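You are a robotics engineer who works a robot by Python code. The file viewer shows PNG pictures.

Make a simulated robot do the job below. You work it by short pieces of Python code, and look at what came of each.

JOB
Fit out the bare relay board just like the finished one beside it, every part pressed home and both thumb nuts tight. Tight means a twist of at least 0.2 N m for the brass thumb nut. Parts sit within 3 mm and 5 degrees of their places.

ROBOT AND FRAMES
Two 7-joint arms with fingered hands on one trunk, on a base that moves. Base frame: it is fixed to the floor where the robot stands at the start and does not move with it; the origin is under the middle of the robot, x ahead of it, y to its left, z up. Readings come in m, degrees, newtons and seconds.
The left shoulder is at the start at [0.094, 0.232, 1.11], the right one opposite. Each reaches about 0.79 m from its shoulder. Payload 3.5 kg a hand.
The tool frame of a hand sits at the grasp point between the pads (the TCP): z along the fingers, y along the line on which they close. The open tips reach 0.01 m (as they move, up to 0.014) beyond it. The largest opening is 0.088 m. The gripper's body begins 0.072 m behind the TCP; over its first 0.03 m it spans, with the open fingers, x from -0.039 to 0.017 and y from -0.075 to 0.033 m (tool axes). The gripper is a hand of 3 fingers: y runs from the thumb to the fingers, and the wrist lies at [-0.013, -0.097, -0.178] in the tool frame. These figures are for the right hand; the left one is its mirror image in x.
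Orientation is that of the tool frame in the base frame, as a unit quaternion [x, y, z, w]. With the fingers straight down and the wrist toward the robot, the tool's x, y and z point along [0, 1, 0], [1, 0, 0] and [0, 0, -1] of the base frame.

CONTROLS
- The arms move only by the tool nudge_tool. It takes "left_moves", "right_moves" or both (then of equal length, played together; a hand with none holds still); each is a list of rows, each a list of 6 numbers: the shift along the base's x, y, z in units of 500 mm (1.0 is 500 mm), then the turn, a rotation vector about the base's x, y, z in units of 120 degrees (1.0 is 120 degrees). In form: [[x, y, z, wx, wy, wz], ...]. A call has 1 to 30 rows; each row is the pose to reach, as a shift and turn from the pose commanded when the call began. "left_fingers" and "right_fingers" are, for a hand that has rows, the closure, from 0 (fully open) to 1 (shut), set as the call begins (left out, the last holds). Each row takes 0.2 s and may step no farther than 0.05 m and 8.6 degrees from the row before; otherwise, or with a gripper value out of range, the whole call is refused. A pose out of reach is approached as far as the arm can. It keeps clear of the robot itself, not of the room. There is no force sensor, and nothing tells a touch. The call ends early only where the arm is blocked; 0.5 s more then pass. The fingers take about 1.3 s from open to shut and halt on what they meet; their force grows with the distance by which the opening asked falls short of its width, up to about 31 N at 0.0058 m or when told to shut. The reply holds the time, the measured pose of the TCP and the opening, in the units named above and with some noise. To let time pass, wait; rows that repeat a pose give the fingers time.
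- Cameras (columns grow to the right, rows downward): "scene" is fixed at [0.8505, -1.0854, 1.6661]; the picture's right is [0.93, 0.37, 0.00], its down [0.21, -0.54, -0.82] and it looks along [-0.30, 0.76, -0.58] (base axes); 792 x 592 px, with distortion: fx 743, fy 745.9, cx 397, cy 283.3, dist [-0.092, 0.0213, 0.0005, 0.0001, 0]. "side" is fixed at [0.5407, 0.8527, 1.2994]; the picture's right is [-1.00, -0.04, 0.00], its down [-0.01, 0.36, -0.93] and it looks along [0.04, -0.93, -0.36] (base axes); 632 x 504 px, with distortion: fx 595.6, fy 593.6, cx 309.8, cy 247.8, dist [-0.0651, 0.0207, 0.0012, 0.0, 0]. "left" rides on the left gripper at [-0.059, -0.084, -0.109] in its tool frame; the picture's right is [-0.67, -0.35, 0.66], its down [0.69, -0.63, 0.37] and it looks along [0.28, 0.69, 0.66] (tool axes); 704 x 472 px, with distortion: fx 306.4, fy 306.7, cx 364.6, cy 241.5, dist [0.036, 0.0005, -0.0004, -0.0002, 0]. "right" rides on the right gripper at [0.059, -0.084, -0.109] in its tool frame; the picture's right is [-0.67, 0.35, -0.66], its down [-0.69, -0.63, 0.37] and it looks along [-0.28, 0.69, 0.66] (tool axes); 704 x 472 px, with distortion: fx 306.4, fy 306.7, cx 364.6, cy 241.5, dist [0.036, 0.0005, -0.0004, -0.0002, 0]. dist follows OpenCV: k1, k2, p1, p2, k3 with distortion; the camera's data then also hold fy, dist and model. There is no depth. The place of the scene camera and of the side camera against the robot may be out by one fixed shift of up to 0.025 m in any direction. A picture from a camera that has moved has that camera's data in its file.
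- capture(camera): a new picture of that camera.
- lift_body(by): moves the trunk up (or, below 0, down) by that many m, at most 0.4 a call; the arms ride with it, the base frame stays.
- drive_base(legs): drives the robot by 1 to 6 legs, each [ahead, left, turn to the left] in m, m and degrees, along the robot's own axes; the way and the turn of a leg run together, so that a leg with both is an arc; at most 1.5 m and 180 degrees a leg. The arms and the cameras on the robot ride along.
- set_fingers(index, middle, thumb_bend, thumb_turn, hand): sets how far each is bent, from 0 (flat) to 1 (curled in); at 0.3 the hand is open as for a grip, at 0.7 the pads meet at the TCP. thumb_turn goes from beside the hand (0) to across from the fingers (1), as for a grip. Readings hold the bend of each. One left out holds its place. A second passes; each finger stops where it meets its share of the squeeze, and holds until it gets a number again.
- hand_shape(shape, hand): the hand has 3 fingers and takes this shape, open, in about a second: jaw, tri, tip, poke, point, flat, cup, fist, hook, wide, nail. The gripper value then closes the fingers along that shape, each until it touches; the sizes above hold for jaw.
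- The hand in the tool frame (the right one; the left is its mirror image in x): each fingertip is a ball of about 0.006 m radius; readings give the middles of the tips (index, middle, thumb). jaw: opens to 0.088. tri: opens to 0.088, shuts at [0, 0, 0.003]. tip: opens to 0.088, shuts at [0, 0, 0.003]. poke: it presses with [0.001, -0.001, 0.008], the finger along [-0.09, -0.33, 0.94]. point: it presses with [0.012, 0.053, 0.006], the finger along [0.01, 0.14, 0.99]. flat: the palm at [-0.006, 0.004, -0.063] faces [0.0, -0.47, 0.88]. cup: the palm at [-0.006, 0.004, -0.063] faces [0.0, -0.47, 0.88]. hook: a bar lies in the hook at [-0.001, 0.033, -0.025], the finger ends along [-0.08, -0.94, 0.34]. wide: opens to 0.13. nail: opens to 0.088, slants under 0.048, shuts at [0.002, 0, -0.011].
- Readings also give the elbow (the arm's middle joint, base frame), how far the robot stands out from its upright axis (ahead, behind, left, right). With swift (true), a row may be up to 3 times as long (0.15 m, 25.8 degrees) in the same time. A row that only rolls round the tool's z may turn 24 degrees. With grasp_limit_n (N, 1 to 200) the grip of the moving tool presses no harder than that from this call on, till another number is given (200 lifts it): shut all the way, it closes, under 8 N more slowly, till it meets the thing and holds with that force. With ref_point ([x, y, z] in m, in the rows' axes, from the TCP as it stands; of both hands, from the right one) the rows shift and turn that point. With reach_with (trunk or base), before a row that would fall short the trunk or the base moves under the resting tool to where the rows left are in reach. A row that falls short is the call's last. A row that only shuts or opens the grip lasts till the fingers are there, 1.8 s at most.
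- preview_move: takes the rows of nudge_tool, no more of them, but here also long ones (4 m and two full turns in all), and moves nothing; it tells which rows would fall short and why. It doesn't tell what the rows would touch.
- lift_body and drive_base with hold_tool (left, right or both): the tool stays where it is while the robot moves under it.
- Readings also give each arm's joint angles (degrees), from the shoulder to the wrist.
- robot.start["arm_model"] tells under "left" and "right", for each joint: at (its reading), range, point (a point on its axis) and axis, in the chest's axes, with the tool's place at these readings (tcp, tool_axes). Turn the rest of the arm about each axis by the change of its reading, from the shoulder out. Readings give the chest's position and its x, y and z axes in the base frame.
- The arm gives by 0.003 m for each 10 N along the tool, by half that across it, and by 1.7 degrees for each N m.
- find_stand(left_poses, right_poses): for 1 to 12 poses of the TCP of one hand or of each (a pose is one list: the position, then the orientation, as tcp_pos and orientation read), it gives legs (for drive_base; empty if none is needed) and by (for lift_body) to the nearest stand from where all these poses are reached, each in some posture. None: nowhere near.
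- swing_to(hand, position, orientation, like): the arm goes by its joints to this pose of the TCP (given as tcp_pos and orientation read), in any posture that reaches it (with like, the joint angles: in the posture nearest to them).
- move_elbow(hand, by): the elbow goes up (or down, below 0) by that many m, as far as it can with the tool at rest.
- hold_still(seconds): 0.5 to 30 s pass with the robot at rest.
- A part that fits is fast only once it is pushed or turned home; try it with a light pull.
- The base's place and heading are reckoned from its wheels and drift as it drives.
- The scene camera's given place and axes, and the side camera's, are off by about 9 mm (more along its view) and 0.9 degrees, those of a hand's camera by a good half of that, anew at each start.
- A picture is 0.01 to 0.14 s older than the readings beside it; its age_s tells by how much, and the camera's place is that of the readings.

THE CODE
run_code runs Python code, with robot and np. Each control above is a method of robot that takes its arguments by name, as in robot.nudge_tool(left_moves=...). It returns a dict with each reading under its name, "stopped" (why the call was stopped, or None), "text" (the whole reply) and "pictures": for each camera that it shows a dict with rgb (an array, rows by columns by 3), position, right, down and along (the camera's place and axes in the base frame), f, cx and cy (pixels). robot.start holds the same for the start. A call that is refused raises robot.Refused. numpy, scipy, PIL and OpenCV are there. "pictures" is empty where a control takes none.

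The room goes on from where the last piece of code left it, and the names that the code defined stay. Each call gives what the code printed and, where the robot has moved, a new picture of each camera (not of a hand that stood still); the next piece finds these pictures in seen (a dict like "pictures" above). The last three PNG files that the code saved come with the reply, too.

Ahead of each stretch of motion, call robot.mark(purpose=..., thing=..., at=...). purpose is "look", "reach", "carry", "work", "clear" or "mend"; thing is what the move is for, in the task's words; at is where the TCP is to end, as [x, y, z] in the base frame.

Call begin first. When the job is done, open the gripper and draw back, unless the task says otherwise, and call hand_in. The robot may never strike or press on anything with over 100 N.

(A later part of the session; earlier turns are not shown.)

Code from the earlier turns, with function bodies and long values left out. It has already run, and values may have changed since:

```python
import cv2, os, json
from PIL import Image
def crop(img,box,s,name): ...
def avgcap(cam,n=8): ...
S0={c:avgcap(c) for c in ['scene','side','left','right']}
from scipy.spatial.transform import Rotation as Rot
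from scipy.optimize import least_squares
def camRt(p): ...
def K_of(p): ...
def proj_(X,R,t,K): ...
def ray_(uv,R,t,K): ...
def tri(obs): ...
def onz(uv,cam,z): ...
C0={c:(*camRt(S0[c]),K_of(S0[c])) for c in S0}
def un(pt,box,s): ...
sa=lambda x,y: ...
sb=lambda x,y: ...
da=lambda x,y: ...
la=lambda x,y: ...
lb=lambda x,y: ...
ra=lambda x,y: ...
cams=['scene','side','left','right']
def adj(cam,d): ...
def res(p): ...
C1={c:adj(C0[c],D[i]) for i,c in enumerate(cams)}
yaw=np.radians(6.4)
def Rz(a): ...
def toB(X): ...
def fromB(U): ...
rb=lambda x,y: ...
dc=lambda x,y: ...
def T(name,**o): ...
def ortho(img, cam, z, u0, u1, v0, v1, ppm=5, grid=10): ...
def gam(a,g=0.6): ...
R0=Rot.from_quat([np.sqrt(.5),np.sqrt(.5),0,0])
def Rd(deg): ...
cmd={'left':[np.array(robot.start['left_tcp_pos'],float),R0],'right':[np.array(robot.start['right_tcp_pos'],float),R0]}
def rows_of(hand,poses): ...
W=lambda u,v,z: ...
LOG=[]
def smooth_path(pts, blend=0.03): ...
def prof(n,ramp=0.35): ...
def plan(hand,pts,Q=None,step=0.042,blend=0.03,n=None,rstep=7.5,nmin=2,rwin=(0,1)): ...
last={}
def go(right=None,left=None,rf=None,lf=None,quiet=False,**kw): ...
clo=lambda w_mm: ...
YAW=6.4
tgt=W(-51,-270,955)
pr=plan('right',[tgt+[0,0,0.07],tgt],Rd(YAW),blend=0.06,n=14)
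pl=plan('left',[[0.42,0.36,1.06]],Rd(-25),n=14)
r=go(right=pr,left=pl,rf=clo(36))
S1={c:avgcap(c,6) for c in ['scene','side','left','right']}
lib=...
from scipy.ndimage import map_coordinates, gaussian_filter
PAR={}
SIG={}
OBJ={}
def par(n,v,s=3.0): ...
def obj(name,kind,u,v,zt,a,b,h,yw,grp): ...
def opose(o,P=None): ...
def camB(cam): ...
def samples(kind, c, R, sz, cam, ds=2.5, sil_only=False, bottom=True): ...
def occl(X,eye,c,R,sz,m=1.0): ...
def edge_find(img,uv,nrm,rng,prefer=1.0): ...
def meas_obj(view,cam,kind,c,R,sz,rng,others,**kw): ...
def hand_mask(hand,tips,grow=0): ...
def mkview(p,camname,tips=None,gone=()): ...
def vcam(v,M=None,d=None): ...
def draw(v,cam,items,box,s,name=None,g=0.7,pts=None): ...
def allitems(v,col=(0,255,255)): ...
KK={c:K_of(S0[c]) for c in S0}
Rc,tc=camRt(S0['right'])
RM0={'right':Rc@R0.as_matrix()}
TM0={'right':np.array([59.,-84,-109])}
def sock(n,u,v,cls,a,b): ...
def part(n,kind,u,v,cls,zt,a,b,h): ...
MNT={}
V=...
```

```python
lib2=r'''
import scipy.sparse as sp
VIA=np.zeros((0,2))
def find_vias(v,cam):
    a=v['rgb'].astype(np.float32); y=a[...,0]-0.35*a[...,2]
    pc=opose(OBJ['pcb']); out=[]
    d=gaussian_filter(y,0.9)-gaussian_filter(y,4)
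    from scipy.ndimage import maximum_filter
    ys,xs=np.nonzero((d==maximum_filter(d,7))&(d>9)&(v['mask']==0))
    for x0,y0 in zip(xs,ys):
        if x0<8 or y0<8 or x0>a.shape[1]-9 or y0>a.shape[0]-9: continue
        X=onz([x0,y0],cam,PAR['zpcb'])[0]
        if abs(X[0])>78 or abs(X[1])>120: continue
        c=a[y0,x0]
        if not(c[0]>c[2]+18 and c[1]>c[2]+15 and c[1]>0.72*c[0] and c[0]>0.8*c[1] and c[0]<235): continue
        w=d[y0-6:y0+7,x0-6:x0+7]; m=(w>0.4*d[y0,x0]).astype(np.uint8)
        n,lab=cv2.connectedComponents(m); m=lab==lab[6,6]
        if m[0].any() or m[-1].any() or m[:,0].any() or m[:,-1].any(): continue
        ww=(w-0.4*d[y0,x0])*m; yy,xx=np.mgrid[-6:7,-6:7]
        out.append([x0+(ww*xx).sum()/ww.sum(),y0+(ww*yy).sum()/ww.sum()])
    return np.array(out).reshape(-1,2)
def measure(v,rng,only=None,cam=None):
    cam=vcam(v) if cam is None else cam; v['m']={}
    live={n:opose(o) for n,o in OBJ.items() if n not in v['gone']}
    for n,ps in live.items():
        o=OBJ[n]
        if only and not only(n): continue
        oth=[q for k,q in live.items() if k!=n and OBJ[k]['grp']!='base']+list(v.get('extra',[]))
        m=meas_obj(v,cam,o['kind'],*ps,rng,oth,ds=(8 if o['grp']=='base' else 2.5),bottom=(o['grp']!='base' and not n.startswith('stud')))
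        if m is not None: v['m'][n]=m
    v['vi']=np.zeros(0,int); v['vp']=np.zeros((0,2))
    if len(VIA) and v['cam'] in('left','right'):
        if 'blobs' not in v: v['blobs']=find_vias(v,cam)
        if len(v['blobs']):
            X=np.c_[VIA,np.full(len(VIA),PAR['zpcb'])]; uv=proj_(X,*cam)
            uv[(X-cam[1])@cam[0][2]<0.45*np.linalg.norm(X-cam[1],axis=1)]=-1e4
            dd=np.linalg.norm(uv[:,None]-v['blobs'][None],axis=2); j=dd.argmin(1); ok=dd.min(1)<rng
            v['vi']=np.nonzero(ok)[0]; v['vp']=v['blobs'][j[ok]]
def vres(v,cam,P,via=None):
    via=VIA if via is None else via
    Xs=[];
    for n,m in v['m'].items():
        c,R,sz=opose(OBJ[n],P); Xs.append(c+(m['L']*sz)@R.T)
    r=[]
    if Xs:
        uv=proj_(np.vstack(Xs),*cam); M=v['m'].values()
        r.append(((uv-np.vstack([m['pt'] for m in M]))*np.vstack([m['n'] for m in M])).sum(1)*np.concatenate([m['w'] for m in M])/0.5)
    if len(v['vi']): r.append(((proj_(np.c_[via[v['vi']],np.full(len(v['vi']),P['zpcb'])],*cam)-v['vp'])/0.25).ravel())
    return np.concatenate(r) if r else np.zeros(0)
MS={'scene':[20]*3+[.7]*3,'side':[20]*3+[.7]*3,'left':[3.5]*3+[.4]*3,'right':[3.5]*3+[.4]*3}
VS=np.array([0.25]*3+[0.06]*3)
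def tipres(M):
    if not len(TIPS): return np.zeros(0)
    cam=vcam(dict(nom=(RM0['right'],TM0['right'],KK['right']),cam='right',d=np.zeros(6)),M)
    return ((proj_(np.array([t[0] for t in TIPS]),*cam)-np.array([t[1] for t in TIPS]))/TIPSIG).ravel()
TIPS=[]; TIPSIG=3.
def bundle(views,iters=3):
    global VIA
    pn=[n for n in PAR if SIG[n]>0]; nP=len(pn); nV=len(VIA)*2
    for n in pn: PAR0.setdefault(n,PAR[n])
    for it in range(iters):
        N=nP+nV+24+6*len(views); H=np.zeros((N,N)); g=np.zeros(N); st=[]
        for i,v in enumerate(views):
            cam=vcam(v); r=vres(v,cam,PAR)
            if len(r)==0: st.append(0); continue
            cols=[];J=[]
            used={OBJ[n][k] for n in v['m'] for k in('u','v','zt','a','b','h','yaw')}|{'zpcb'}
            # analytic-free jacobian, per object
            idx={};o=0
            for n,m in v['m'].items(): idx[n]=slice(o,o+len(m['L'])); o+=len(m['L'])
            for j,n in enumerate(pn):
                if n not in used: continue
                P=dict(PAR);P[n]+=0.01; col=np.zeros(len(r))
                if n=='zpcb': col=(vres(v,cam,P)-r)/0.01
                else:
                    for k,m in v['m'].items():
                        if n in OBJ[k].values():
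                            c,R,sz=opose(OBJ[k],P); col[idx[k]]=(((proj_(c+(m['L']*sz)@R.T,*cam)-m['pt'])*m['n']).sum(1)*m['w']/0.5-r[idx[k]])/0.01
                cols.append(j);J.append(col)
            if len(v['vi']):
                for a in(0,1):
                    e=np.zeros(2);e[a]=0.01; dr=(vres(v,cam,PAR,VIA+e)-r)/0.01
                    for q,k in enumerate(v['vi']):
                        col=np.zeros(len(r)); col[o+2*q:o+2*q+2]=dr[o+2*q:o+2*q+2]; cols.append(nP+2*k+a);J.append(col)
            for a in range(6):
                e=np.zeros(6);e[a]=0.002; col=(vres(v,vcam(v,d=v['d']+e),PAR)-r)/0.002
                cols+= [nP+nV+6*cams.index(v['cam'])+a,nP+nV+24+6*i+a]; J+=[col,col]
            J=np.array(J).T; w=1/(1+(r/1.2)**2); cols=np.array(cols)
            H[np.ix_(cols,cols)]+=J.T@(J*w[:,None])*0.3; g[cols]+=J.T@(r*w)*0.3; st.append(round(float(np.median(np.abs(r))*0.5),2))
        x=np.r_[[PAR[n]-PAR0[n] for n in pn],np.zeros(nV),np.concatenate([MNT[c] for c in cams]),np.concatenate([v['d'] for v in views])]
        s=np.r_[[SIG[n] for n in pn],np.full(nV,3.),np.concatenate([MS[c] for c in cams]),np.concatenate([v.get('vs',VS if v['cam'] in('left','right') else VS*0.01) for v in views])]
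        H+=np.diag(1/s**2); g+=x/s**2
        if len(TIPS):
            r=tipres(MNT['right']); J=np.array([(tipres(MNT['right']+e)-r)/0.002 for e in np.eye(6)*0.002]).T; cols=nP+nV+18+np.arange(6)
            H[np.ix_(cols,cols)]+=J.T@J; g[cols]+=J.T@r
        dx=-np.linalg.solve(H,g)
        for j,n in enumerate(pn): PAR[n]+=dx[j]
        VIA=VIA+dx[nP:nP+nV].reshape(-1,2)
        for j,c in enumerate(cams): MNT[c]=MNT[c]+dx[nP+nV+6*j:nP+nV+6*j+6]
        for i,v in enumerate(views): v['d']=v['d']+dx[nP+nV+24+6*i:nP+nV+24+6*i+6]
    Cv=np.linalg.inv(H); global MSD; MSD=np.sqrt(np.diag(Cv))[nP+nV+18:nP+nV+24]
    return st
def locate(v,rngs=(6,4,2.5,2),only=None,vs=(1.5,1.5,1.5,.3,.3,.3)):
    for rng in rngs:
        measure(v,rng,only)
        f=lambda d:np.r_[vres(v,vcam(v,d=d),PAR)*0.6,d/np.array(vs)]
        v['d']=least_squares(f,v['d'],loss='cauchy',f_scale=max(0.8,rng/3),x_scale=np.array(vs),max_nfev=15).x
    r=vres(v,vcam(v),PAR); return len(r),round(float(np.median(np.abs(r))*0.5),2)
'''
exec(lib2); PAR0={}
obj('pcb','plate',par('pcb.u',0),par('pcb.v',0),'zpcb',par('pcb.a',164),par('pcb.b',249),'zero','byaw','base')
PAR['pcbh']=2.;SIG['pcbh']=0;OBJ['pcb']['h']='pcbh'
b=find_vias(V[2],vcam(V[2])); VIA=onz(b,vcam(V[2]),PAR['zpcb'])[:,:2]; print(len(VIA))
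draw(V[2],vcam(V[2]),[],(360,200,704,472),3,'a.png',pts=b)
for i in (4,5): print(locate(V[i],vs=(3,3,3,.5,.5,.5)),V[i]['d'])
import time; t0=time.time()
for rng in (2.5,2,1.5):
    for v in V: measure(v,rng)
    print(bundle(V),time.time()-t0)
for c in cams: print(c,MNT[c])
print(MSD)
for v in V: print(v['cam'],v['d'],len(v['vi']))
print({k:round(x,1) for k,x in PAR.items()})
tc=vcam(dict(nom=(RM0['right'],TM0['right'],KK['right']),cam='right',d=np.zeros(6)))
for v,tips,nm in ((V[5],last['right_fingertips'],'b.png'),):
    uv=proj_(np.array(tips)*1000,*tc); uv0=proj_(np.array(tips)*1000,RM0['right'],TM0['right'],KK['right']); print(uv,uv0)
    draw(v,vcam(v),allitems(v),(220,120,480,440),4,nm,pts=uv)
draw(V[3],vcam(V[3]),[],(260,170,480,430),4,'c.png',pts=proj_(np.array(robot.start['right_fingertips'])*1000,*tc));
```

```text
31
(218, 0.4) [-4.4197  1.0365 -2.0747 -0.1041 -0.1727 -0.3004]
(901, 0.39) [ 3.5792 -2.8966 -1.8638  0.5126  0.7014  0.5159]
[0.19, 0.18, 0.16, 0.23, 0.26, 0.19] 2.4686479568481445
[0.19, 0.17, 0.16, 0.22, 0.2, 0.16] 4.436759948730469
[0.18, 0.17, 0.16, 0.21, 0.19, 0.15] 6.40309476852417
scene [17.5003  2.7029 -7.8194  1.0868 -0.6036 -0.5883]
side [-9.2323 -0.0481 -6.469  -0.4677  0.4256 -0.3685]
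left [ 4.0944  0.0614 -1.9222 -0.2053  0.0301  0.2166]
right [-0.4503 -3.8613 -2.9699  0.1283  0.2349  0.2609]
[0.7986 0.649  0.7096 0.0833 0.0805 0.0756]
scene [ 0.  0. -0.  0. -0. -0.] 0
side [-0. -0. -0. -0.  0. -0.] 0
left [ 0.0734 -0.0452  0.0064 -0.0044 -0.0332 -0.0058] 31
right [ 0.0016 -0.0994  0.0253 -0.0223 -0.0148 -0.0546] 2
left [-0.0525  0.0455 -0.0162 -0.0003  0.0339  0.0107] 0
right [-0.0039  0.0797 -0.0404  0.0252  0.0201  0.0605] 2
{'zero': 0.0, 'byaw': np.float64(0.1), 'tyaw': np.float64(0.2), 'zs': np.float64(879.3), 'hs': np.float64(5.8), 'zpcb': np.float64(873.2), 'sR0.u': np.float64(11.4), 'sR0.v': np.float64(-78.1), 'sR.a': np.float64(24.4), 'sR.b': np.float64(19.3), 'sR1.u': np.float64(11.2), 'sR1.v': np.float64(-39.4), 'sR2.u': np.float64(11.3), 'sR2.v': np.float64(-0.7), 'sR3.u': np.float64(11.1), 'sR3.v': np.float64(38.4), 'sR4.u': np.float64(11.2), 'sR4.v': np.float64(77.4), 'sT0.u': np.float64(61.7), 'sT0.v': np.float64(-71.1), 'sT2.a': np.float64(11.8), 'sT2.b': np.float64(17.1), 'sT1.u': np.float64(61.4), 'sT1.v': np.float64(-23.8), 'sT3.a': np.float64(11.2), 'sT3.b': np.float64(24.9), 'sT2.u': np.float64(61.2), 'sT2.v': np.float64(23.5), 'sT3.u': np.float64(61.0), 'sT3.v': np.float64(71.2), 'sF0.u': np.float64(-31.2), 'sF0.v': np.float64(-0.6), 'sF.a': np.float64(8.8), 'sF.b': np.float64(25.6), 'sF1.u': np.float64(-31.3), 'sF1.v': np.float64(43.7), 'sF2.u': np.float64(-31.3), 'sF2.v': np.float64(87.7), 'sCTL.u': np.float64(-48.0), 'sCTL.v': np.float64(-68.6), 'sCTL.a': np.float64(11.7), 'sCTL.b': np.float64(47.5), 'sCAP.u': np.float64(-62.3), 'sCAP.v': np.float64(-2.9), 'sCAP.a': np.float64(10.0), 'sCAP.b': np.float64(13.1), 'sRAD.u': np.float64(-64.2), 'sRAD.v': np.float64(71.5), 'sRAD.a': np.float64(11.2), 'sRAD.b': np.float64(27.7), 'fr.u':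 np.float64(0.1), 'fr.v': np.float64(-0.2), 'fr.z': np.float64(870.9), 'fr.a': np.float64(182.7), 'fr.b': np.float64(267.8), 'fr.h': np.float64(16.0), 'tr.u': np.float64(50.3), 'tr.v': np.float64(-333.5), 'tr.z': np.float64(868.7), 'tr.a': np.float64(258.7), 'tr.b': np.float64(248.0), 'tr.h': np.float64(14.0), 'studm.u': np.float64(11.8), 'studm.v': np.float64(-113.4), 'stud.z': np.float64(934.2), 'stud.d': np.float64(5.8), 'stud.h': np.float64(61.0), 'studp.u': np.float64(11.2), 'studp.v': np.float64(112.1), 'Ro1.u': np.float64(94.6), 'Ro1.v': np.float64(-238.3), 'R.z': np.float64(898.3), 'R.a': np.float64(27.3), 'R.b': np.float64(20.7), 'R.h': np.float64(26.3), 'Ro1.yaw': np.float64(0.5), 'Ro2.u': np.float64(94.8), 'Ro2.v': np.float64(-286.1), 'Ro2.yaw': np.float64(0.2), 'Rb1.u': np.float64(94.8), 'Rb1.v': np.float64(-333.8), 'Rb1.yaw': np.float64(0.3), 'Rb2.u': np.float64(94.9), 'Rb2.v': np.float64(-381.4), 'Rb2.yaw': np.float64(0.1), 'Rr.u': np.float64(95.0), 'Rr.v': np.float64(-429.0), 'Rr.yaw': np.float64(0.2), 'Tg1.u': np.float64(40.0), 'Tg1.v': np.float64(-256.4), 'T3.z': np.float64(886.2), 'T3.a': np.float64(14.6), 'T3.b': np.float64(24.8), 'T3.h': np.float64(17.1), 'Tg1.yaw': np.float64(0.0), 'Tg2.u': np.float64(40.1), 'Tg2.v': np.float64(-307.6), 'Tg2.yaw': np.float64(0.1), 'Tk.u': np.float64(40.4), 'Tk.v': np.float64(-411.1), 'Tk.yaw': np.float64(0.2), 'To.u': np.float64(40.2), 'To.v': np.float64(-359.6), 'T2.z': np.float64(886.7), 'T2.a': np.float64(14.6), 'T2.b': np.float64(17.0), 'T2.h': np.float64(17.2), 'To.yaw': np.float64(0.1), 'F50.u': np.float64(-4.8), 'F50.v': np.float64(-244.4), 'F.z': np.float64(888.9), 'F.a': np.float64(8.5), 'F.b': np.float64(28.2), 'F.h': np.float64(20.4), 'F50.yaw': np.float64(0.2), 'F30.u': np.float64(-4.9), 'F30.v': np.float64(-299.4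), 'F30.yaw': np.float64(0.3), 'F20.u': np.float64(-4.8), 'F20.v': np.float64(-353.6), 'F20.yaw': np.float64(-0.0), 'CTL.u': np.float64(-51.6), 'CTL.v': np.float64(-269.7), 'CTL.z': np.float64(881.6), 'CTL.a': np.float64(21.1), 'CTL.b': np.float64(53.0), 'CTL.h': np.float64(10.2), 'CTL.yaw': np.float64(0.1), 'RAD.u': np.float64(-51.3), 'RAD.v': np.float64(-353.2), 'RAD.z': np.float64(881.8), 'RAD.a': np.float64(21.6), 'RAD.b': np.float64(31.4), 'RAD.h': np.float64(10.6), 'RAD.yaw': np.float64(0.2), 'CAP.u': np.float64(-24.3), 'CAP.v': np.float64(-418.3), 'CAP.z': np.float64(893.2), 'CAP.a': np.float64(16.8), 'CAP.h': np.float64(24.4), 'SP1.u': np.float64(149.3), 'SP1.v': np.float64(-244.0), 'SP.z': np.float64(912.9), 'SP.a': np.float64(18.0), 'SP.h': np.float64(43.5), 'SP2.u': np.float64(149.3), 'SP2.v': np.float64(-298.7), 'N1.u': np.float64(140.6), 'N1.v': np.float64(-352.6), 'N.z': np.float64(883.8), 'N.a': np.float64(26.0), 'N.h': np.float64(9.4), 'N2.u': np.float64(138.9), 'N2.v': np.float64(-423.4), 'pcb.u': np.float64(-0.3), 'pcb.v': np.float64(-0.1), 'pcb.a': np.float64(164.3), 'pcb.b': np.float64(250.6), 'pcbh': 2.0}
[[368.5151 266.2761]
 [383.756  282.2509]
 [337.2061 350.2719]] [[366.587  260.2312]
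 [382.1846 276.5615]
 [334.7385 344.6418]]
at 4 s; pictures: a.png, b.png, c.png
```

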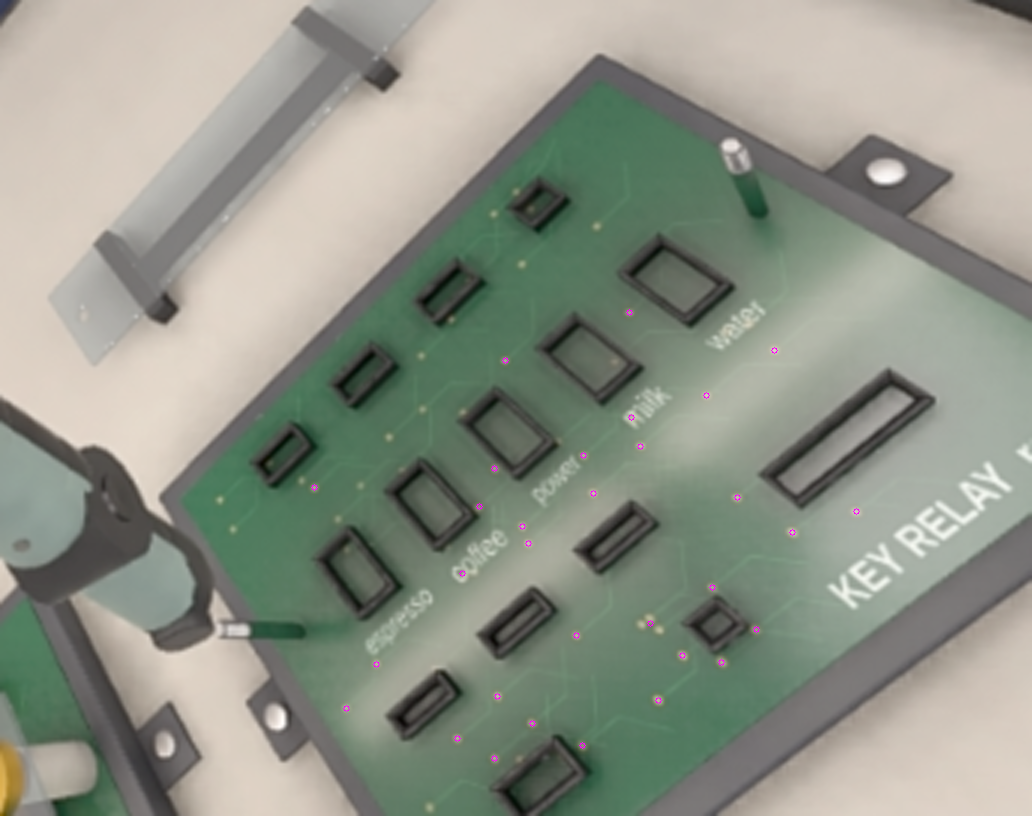

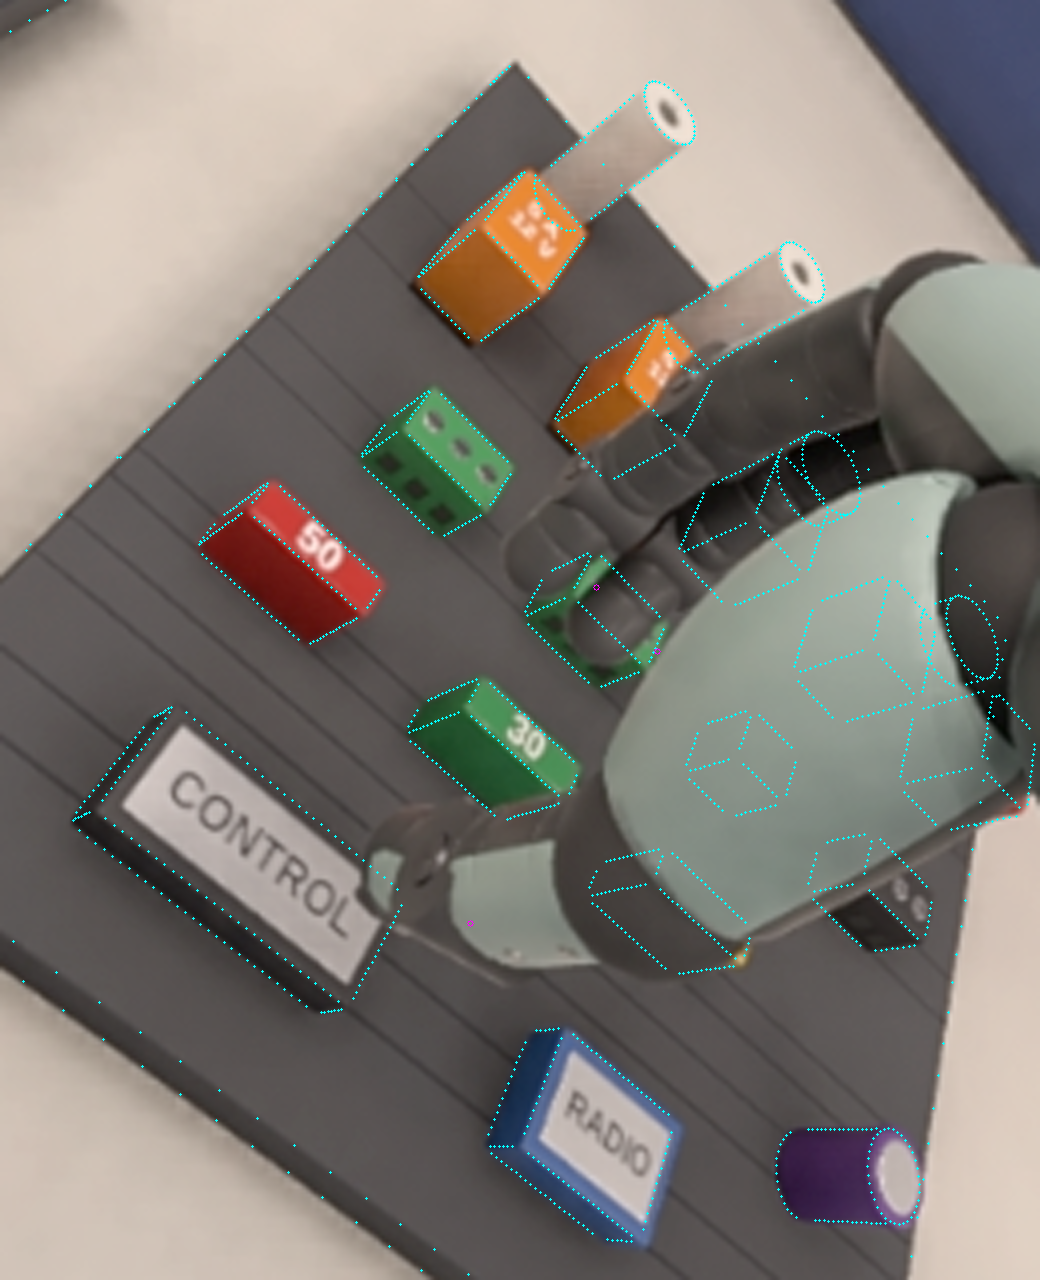

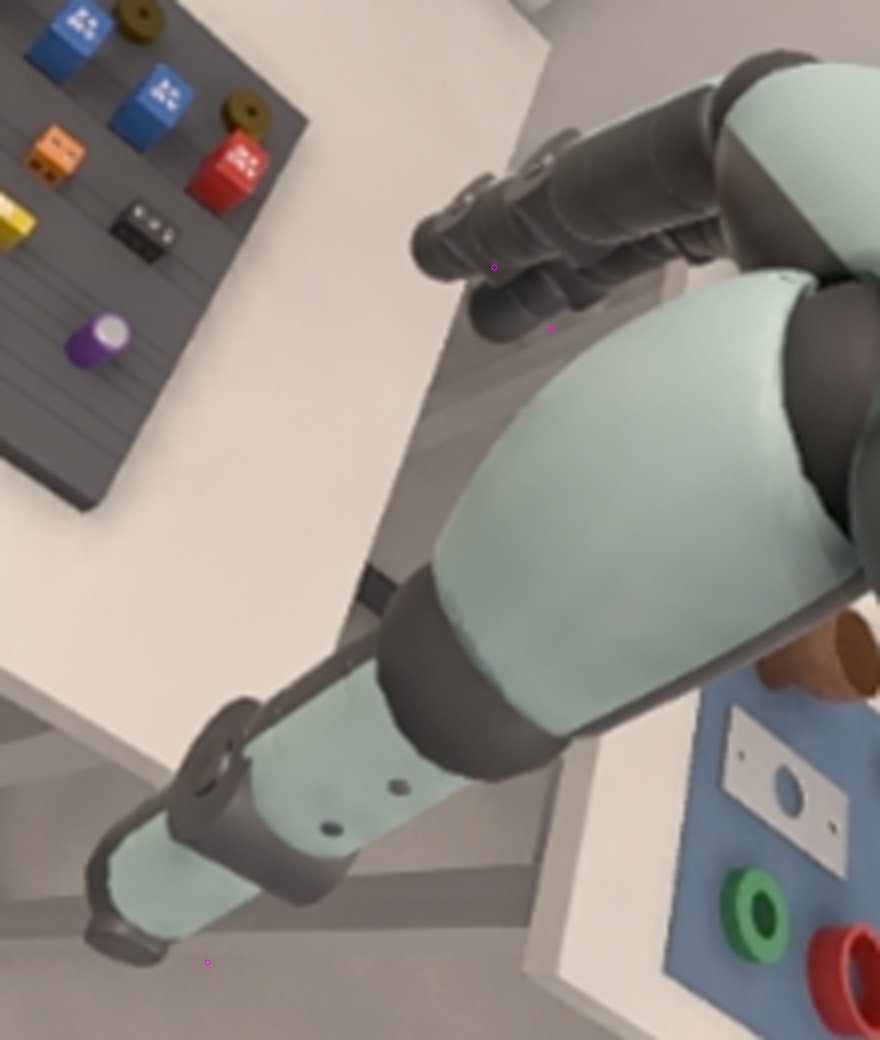

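```python
t0_=np.array(robot.start['right_fingertips'])*1000; t1_=np.array(last['right_fingertips'])*1000
TIPS=[(t1_[0],(356.1,258.4)),(t1_[1],(371.6,276.1)),(t1_[2],(320.9,334.6)),(t0_[0],(371.4,231.1)),(t0_[1],(385.4,246.6)),(t0_[2],(291.6,398.4))]
TIPSIG=np.array([1,1,2,1,1,2.])[:,None]
MS['left']=[5]*3+[.45]*3; MS['right']=[5]*3+[.45]*3
for n in PAR:
    if SIG[n]>0 and n.split('.')[-1] in('u','v','z','zs','zpcb'): SIG[n]=100.
for rng in (2,1.5,1.5):
    for v in V: measure(v,rng)
    print(bundle(V))
for c in cams: print(c,MNT[c])
print(MSD, tipres(MNT['right']))
for v in V: print(v['cam'],v['d'],len(v['vi']))
def showpar(): print({k:round(float(x),1) for k,x in PAR.items()})
showpar()
def tool_of(v,true=True):
    # tool pose (board frame) that belongs to a right-camera view
    R,t,_=v['nom'] if not true else vcam(v,M=np.zeros(6))
    Rt=R.T@RM0['right']; return t-Rt@TM0['right'],Rt
def tipsB(r,h): return toB(np.array(r[h+'_tcp_pos'])+Rot.from_quat(r[h+'_orientation']).apply(r[h+'_fingertips']))*1000
print(tool_of(V[5],False)[0],toB(last['right_tcp_pos'])*1000,tool_of(V[3],False)[0],toB(robot.start['right_tcp_pos'])*1000)
vs=mkview(S1['scene'],'scene'); vd=mkview(S1['side'],'side')
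a=draw(vs,vcam(vs),[],(335,280,415,350),8,pts=proj_(tipsB(last,'right'),*vcam(vs)))
b=draw(vd,vcam(vd),[],(310,160,380,230),8,pts=proj_(tipsB(last,'right'),*vcam(vd)))
Image.fromarray(np.hstack([a,b])).save('a.png')
a=draw(V[0],vcam(V[0]),[],(155,160,255,230),8,pts=proj_(tipsB(robot.start,'right'),*vcam(vs)))
b=draw(vd,vcam(vd),[],(395,260,445,330),8,pts=proj_(tipsB(last,'left'),*vcam(vd)))
Image.fromarray(np.hstack([a,b])).save('b.png')
```

```text
[0.18, 0.17, 0.16, 0.21, 0.2, 0.17]
[0.18, 0.17, 0.16, 0.21, 0.18, 0.16]
[0.18, 0.17, 0.15, 0.21, 0.18, 0.15]
scene [ 17.2374   0.6558 -17.9001   1.1468  -0.4579  -0.499 ]
side [-5.1049 -6.2208 -5.9078 -0.4793  0.5778 -0.3304]
left [ 4.7774 -5.6598 -8.2027 -0.0542  0.0554  0.3275]
right [ 6.5262  0.0943 -5.7043 -0.013   0.2167  0.3666]
[0.3561 0.4063 0.8616 0.0901 0.0792 0.0781] [-0.2462  1.0453 -0.5031 -0.7412  0.5303  2.6575  0.026  -0.4068  0.244  -0.6435  1.205  -0.9425]
scene [ 0.  0. -0.  0. -0. -0.] 0
side [-0. -0. -0. -0.  0. -0.] 0
left [ 0.0992 -0.0135 -0.0343  0.0071 -0.0471 -0.0149] 31
right [ 0.0747 -0.1041  0.0619 -0.0166 -0.0535 -0.0631] 2
left [-0.0873 -0.0007  0.0138 -0.0081  0.048   0.0207] 0
right [-0.1388  0.0678 -0.0845  0.0158  0.0656  0.0601] 2
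{'zero': 0.0, 'byaw': 0.2, 'tyaw': 0.3, 'zs': 883.7, 'hs': 5.8, 'zpcb': 877.7, 'sR0.u': 9.6, 'sR0.v': -84.2, 'sR.a': 24.4, 'sR.b': 18.9, 'sR1.u': 9.3, 'sR1.v': -45.2, 'sR2.u': 9.1, 'sR2.v': -6.3, 'sR3.u': 8.9, 'sR3.v': 32.8, 'sR4.u': 8.9, 'sR4.v': 71.9, 'sT0.u': 60.0, 'sT0.v': -76.9, 'sT2.a': 11.7, 'sT2.b': 17.0, 'sT1.u': 59.6, 'sT1.v': -29.3, 'sT3.a': 11.2, 'sT3.b': 25.0, 'sT2.u': 59.2, 'sT2.v': 18.1, 'sT3.u': 58.9, 'sT3.v': 66.0, 'sF0.u': -33.3, 'sF0.v': -6.3, 'sF.a': 8.8, 'sF.b': 25.6, 'sF1.u': -33.6, 'sF1.v': 38.1, 'sF2.u': -33.8, 'sF2.v': 82.3, 'sCTL.u': -50.0, 'sCTL.v': -74.5, 'sCTL.a': 11.7, 'sCTL.b': 47.5, 'sCAP.u': -64.5, 'sCAP.v': -8.8, 'sCAP.a': 10.0, 'sCAP.b': 13.1, 'sRAD.u': -66.9, 'sRAD.v': 65.7, 'sRAD.a': 10.9, 'sRAD.b': 27.8, 'fr.u': -2.0, 'fr.v': -5.8, 'fr.z': 875.3, 'fr.a': 183.2, 'fr.b': 268.4, 'fr.h': 16.0, 'tr.u': 49.3, 'tr.v': -339.7, 'tr.z': 873.3, 'tr.a': 259.4, 'tr.b': 248.5, 'tr.h': 14.0, 'studm.u': 10.0, 'studm.v': -119.2, 'stud.z': 938.8, 'stud.d': 5.8, 'stud.h': 61.0, 'studp.u': 8.8, 'studp.v': 106.9, 'Ro1.u': 93.5, 'Ro1.v': -244.1, 'R.z': 903.0, 'R.a': 27.4, 'R.b': 20.7, 'R.h': 26.4, 'Ro1.yaw': 0.7, 'Ro2.u': 93.7, 'Ro2.v': -292.0, 'Ro2.yaw': 0.3, 'Rb1.u': 94.0, 'Rb1.v': -339.8, 'Rb1.yaw': 0.3, 'Rb2.u': 94.2, 'Rb2.v': -387.6, 'Rb2.yaw': 0.1, 'Rr.u': 94.4, 'Rr.v': -435.3, 'Rr.yaw': 0.2, 'Tg1.u': 38.7, 'Tg1.v': -262.5, 'T3.z': 890.8, 'T3.a': 14.7, 'T3.b': 24.9, 'T3.h': 17.2, 'Tg1.yaw': 0.1, 'Tg2.u': 38.9, 'Tg2.v': -313.7, 'Tg2.yaw': 0.2, 'Tk.u': 39.6, 'Tk.v': -417.4, 'Tk.yaw': 0.2, 'To.u': 39.2, 'To.v': -365.8, 'T2.z': 891.3, 'T2.a': 14.7, 'T2.b': 17.1, 'T2.h': 17.3, 'To.yaw': 0.1, 'F50.u': -6.3, 'F50.v': -250.6, 'F.z': 893.5, 'F.a': 8.5, 'F.b': 28.2, 'F.h': 20.4, 'F50.yaw': 0.2, 'F30.u': -6.2, 'F30.v': -305.6, 'F30.yaw': 0.4, 'F20.u': -5.9, 'F20.v':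 -360.0, 'F20.yaw': 0.0, 'CTL.u': -53.0, 'CTL.v': -276.1, 'CTL.z': 886.0, 'CTL.a': 21.1, 'CTL.b': 53.1, 'CTL.h': 10.2, 'CTL.yaw': 0.3, 'RAD.u': -52.6, 'RAD.v': -359.7, 'RAD.z': 886.5, 'RAD.a': 21.6, 'RAD.b': 31.4, 'RAD.h': 10.6, 'RAD.yaw': 0.3, 'CAP.u': -25.3, 'CAP.v': -424.9, 'CAP.z': 897.9, 'CAP.a': 16.9, 'CAP.h': 24.5, 'SP1.u': 148.2, 'SP1.v': -249.7, 'SP.z': 917.6, 'SP.a': 18.0, 'SP.h': 43.7, 'SP2.u': 148.5, 'SP2.v': -304.5, 'N1.u': 139.8, 'N1.v': -358.6, 'N.z': 888.5, 'N.a': 26.1, 'N.h': 9.4, 'N2.u': 138.4, 'N2.v': -429.5, 'pcb.u': -2.4, 'pcb.v': -5.7, 'pcb.a': 164.8, 'pcb.b': 251.4, 'pcbh': 2.0}
[ -50.59   -268.7034  959.5917] [[ -50.8705 -267.8045  957.    ]] [-236.078  -386.7006 1213.9   ] [[-236.8943 -385.9046 1213.5   ]]
at 4 s; pictures: a.png, b.png
```

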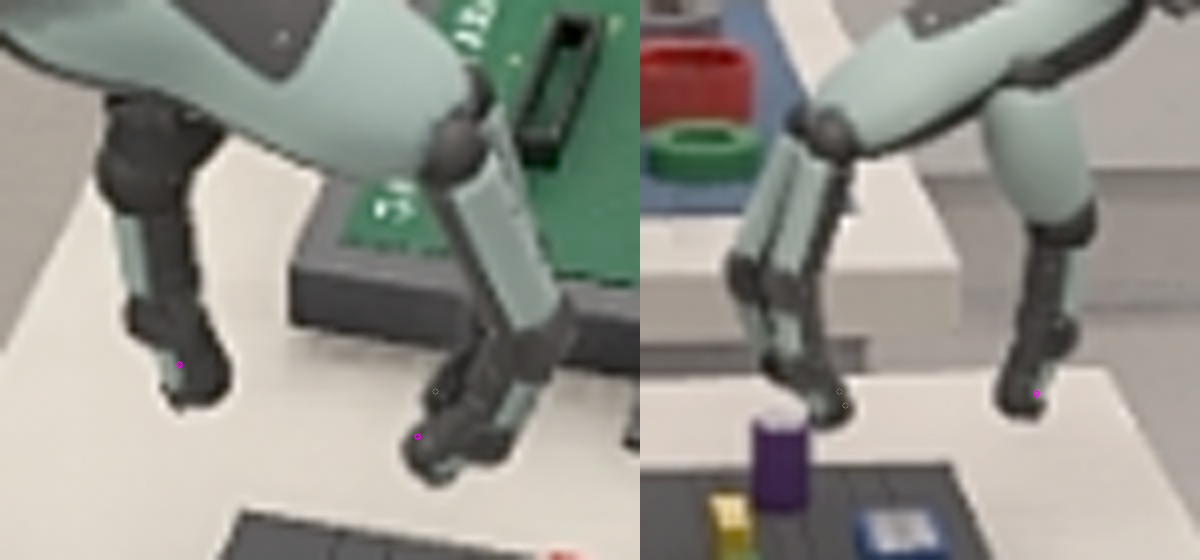

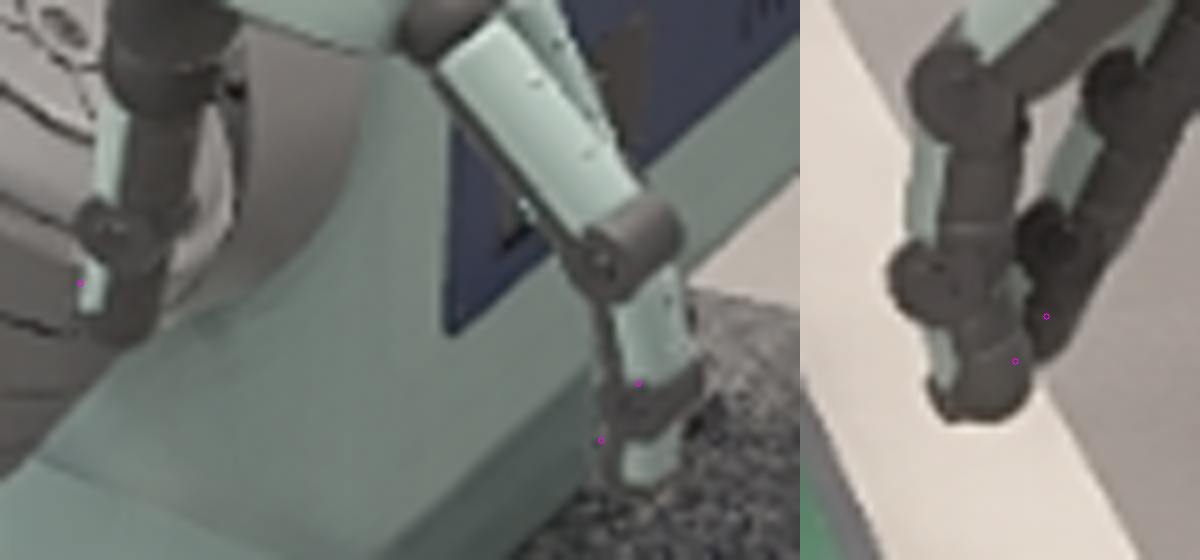

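```python
RR=[]
for i in range(3):
    r=robot.hold_still(seconds=0.5); p=robot.capture(camera='right')['pictures']['right']
    v=dict(nom=camB((*camRt(p),K_of(p))),cam='right',d=np.zeros(6)); t,Rt=tool_of(v,False)
    print(toB(r['right_tcp_pos'])[0]*1000,t,np.degrees(Rot.from_matrix(Rt@R0.as_matrix().T).as_rotvec()),r['right_orientation'],r['right_joint angles'],r['right_fingertips'],r['right_grip_width'],r['chest position'],r['left_tcp_pos'])
    RR.append(r)
p=avgcap('right',4); print(np.abs(p['f32']-S1['right']['f32']).mean())
v=mkview(p,'right',r['right_fingertips']); print(locate(v),v['d'],tool_of(v)[0],tool_of(V[5])[0])
```

```text
[ -50.6941 -268.0255  957.5   ] [ -50.4135 -268.9245  959.9917] [-0.0684 -0.0825 -0.0518] [0.666, 0.746, -0.001, -0.001] [51.7, 79.5, -25.2, 117.4, 93.3, -89.5, 68.1] [[0.0046, 0.0245, 0.0033], [-0.0086, 0.0244, 0.0036], [-0.0002, -0.0247, 0.0031]] 0.0346 [0.0343, 0.0002, 1.0957] [0.4183, 0.3616, 1.0602]
[ -50.6941 -268.0255  957.4   ] [ -50.4408 -268.9308  959.974 ] [-0.0678 -0.071  -0.0569] [0.666, 0.746, -0.001, -0.001] [51.7, 79.5, -25.2, 117.4, 93.3, -89.5, 68.1] [[0.0046, 0.0245, 0.0033], [-0.0086, 0.0244, 0.0036], [-0.0002, -0.0247, 0.0031]] 0.0346 [0.0344, 0.0002, 1.0957] [0.4183, 0.3615, 1.0601]
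[ -50.6941 -268.0255  957.4   ] [ -50.4327 -268.9234  959.9763] [-0.0671 -0.073  -0.0527] [0.666, 0.746, -0.001, -0.001] [51.7, 79.5, -25.2, 117.4, 93.3, -89.5, 68.1] [[0.0046, 0.0245, 0.0033], [-0.0086, 0.0244, 0.0036], [-0.0002, -0.0247, 0.0031]] 0.0346 [0.0344, 0.0002, 1.0957] [0.4183, 0.3615, 1.0601]
2.5893743
(909, 0.15) [ 0.1493 -0.0777 -0.1436  0.0336  0.1102  0.0642] [ -50.5898 -268.8152  960.0133] [ -50.8227 -268.5657  959.4312]
at 6 s; pictures: scene, side
```

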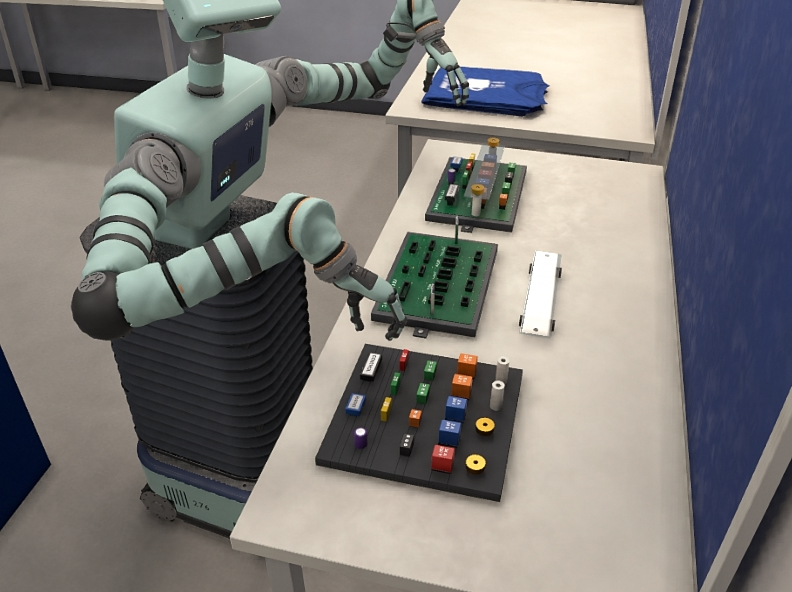

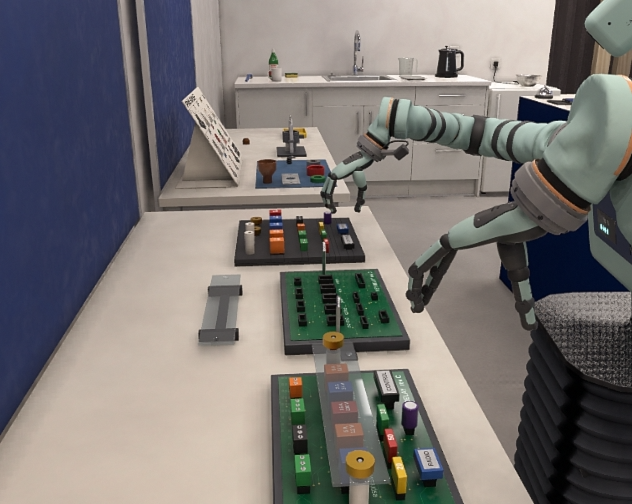

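```python
lib2=lib2.replace("        dx=-np.linalg.solve(H,g)","""        for cn,vi,X,uv,sg in FIX:
            f=lambda M:(proj_(X,*vcam(V[vi],M=M))[0]-uv)/sg
            r=f(MNT[cn]); J=np.array([(f(MNT[cn]+e)-r)/0.002 for e in np.eye(6)*0.002]).T; cols=nP+nV+6*cams.index(cn)+np.arange(6)
            H[np.ix_(cols,cols)]+=J.T@J; g[cols]+=J.T@r
        dx=-np.linalg.solve(H,g)""")
lib2=lib2.replace("c[0]>c[2]+18 and c[1]>c[2]+15 and c[1]>0.72*c[0] and c[0]>0.8*c[1]","c[0]>c[2]+14 and c[1]>c[2]+15 and c[1]>0.72*c[0] and c[0]>0.68*c[1]")
_keep=(VIA,TIPS,TIPSIG,dict(MS)); exec(lib2); VIA,TIPS,TIPSIG,MS=_keep
t,Rt=tool_of(V[5],False); X1=t+t1_@Rt.T
t,Rt=tool_of(V[3],False); X0_=t+t0_@Rt.T
FIX=[('scene',0,X1[2],un((203,378),(335,280),8),0.5),('scene',0,X1[1],un((429,456),(335,280),8),0.5),
     ('side',1,X1[2],un((380,395),(310,160),8),0.5),('side',1,(X1[0]*2+X1[1])/3,un((189,404),(310,160),8),0.5),
     ('scene',0,X0_[2],un((125,315),(155,160),8),0.8),('scene',0,X0_[1],un((628,463),(155,160),8),1.)]
b=find_vias(V[2],vcam(V[2])); VIA=onz(b,vcam(V[2]),PAR['zpcb'])[:,:2]; print(len(VIA))
for v in V: v.pop('blobs',None)
for rng in (2,1.5,1.5):
    for v in V: measure(v,rng)
    print(bundle(V))
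for c in cams: print(c,MNT[c])
print(MSD, tipres(MNT['right']))
print([np.round(proj_(X,*vcam(V[vi]))[0]-uv,1) for cn,vi,X,uv,sg in FIX])
for v in V: print(v['cam'],v['d'],len(v['vi']))
showpar()
draw(V[5],vcam(V[5]),allitems(V[5]),(0,0,260,200),5,'a.png',pts=V[5]['vp']);
```

```text
34
[0.2, 0.17, 0.15, 0.2, 0.17, 0.16]
[0.19, 0.16, 0.15, 0.19, 0.17, 0.16]
[0.19, 0.17, 0.15, 0.19, 0.18, 0.15]
scene [ 10.8285  -5.5485 -20.5302   1.2404  -0.6277  -0.4416]
side [ -4.8031 -10.2074 -10.0879  -0.4295   0.4417  -0.328 ]
left [  3.3832  -3.8593 -12.2517  -0.232    0.0969   0.279 ]
right [  6.7036  -0.6361 -10.5328   0.0857   0.1988   0.2935]
[0.3616 0.3752 0.4768 0.085  0.0773 0.0716] [-0.3615  1.3088 -1.0101 -0.9467  1.1038  1.5086 -0.5161  0.5032 -0.6145 -0.1717  2.4824 -3.3967]
[array([-1. ,  0.1]), array([ 0.5, -0.7]), array([0.1, 0. ]), array([-0.1, -0.3]), array([-2.1, -0.4]), array([0.4, 1.1])]
scene [ 0.  0.  0.  0. -0. -0.] 0
side [-0.  0.  0.  0.  0. -0.] 0
left [ 0.0804  0.0455 -0.0097  0.028  -0.0332 -0.0213] 34
right [ 0.103  -0.04   -0.0324 -0.0045 -0.053  -0.0581] 2
left [-0.0719 -0.0552 -0.0209 -0.0321  0.0349  0.0263] 2
right [-0.0983  0.1336 -0.1585  0.0215  0.0476  0.0549] 3
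{'zero': 0.0, 'byaw': 0.1, 'tyaw': 0.2, 'zs': 887.3, 'hs': 5.9, 'zpcb': 881.4, 'sR0.u': 6.9, 'sR0.v': -83.1, 'sR.a': 24.3, 'sR.b': 18.5, 'sR1.u': 6.6, 'sR1.v': -44.0, 'sR2.u': 6.5, 'sR2.v': -5.1, 'sR3.u': 6.4, 'sR3.v': 34.0, 'sR4.u': 6.5, 'sR4.v': 73.1, 'sT0.u': 57.3, 'sT0.v': -75.7, 'sT2.a': 11.7, 'sT2.b': 17.0, 'sT1.u': 57.0, 'sT1.v': -28.2, 'sT3.a': 11.1, 'sT3.b': 24.9, 'sT2.u': 56.8, 'sT2.v': 19.2, 'sT3.u': 56.6, 'sT3.v': 67.1, 'sF0.u': -35.8, 'sF0.v': -5.0, 'sF.a': 8.9, 'sF.b': 25.5, 'sF1.u': -35.9, 'sF1.v': 39.4, 'sF2.u': -36.1, 'sF2.v': 83.6, 'sCTL.u': -52.7, 'sCTL.v': -73.1, 'sCTL.a': 11.6, 'sCTL.b': 47.4, 'sCAP.u': -67.0, 'sCAP.v': -7.4, 'sCAP.a': 10.0, 'sCAP.b': 13.1, 'sRAD.u': -69.8, 'sRAD.v': 66.6, 'sRAD.a': 10.4, 'sRAD.b': 28.1, 'fr.u': -4.8, 'fr.v': -4.4, 'fr.z': 878.8, 'fr.a': 184.1, 'fr.b': 268.5, 'fr.h': 16.0, 'tr.u': 46.2, 'tr.v': -338.6, 'tr.z': 876.7, 'tr.a': 259.6, 'tr.b': 248.7, 'tr.h': 14.0, 'studm.u': 7.2, 'studm.v': -117.9, 'stud.z': 942.4, 'stud.d': 5.9, 'stud.h': 61.0, 'studp.u': 6.5, 'studp.v': 108.0, 'Ro1.u': 90.5, 'Ro1.v': -243.0, 'R.z': 906.5, 'R.a': 27.4, 'R.b': 20.7, 'R.h': 26.4, 'Ro1.yaw': 0.6, 'Ro2.u': 90.7, 'Ro2.v': -290.9, 'Ro2.yaw': 0.2, 'Rb1.u': 90.8, 'Rb1.v': -338.7, 'Rb1.yaw': 0.3, 'Rb2.u': 90.9, 'Rb2.v': -386.4, 'Rb2.yaw': 0.0, 'Rr.u': 91.0, 'Rr.v': -434.2, 'Rr.yaw': 0.2, 'Tg1.u': 35.6, 'Tg1.v': -261.2, 'T3.z': 894.3, 'T3.a': 14.7, 'T3.b': 24.9, 'T3.h': 17.1, 'Tg1.yaw': 0.1, 'Tg2.u': 35.7, 'Tg2.v': -312.6, 'Tg2.yaw': 0.1, 'Tk.u': 36.1, 'Tk.v': -416.2, 'Tk.yaw': 0.2, 'To.u': 35.8, 'To.v': -364.7, 'T2.z': 894.8, 'T2.a': 14.7, 'T2.b': 17.2, 'T2.h': 17.3, 'To.yaw': 0.1, 'F50.u': -9.4, 'F50.v': -249.2, 'F.z': 897.1, 'F.a': 8.5, 'F.b': 28.2, 'F.h': 20.4, 'F50.yaw': 0.2, 'F30.u': -9.4, 'F30.v': -304.3, 'F30.yaw': 0.3, 'F20.u': -9.3, 'F20.v':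 -358.7, 'F20.yaw': -0.1, 'CTL.u': -56.2, 'CTL.v': -274.7, 'CTL.z': 889.5, 'CTL.a': 21.0, 'CTL.b': 53.2, 'CTL.h': 10.1, 'CTL.yaw': 0.2, 'RAD.u': -55.9, 'RAD.v': -358.2, 'RAD.z': 890.1, 'RAD.a': 21.6, 'RAD.b': 31.5, 'RAD.h': 10.6, 'RAD.yaw': 0.3, 'CAP.u': -28.8, 'CAP.v': -423.6, 'CAP.z': 901.5, 'CAP.a': 16.9, 'CAP.h': 24.6, 'SP1.u': 145.3, 'SP1.v': -248.7, 'SP.z': 921.2, 'SP.a': 18.0, 'SP.h': 43.7, 'SP2.u': 145.4, 'SP2.v': -303.5, 'N1.u': 136.6, 'N1.v': -357.5, 'N.z': 891.9, 'N.a': 26.1, 'N.h': 9.4, 'N2.u': 135.2, 'N2.v': -428.5, 'pcb.u': -4.9, 'pcb.v': -4.3, 'pcb.a': 164.7, 'pcb.b': 251.6, 'pcbh': 2.0}
at 6 s; pictures: a.png
```

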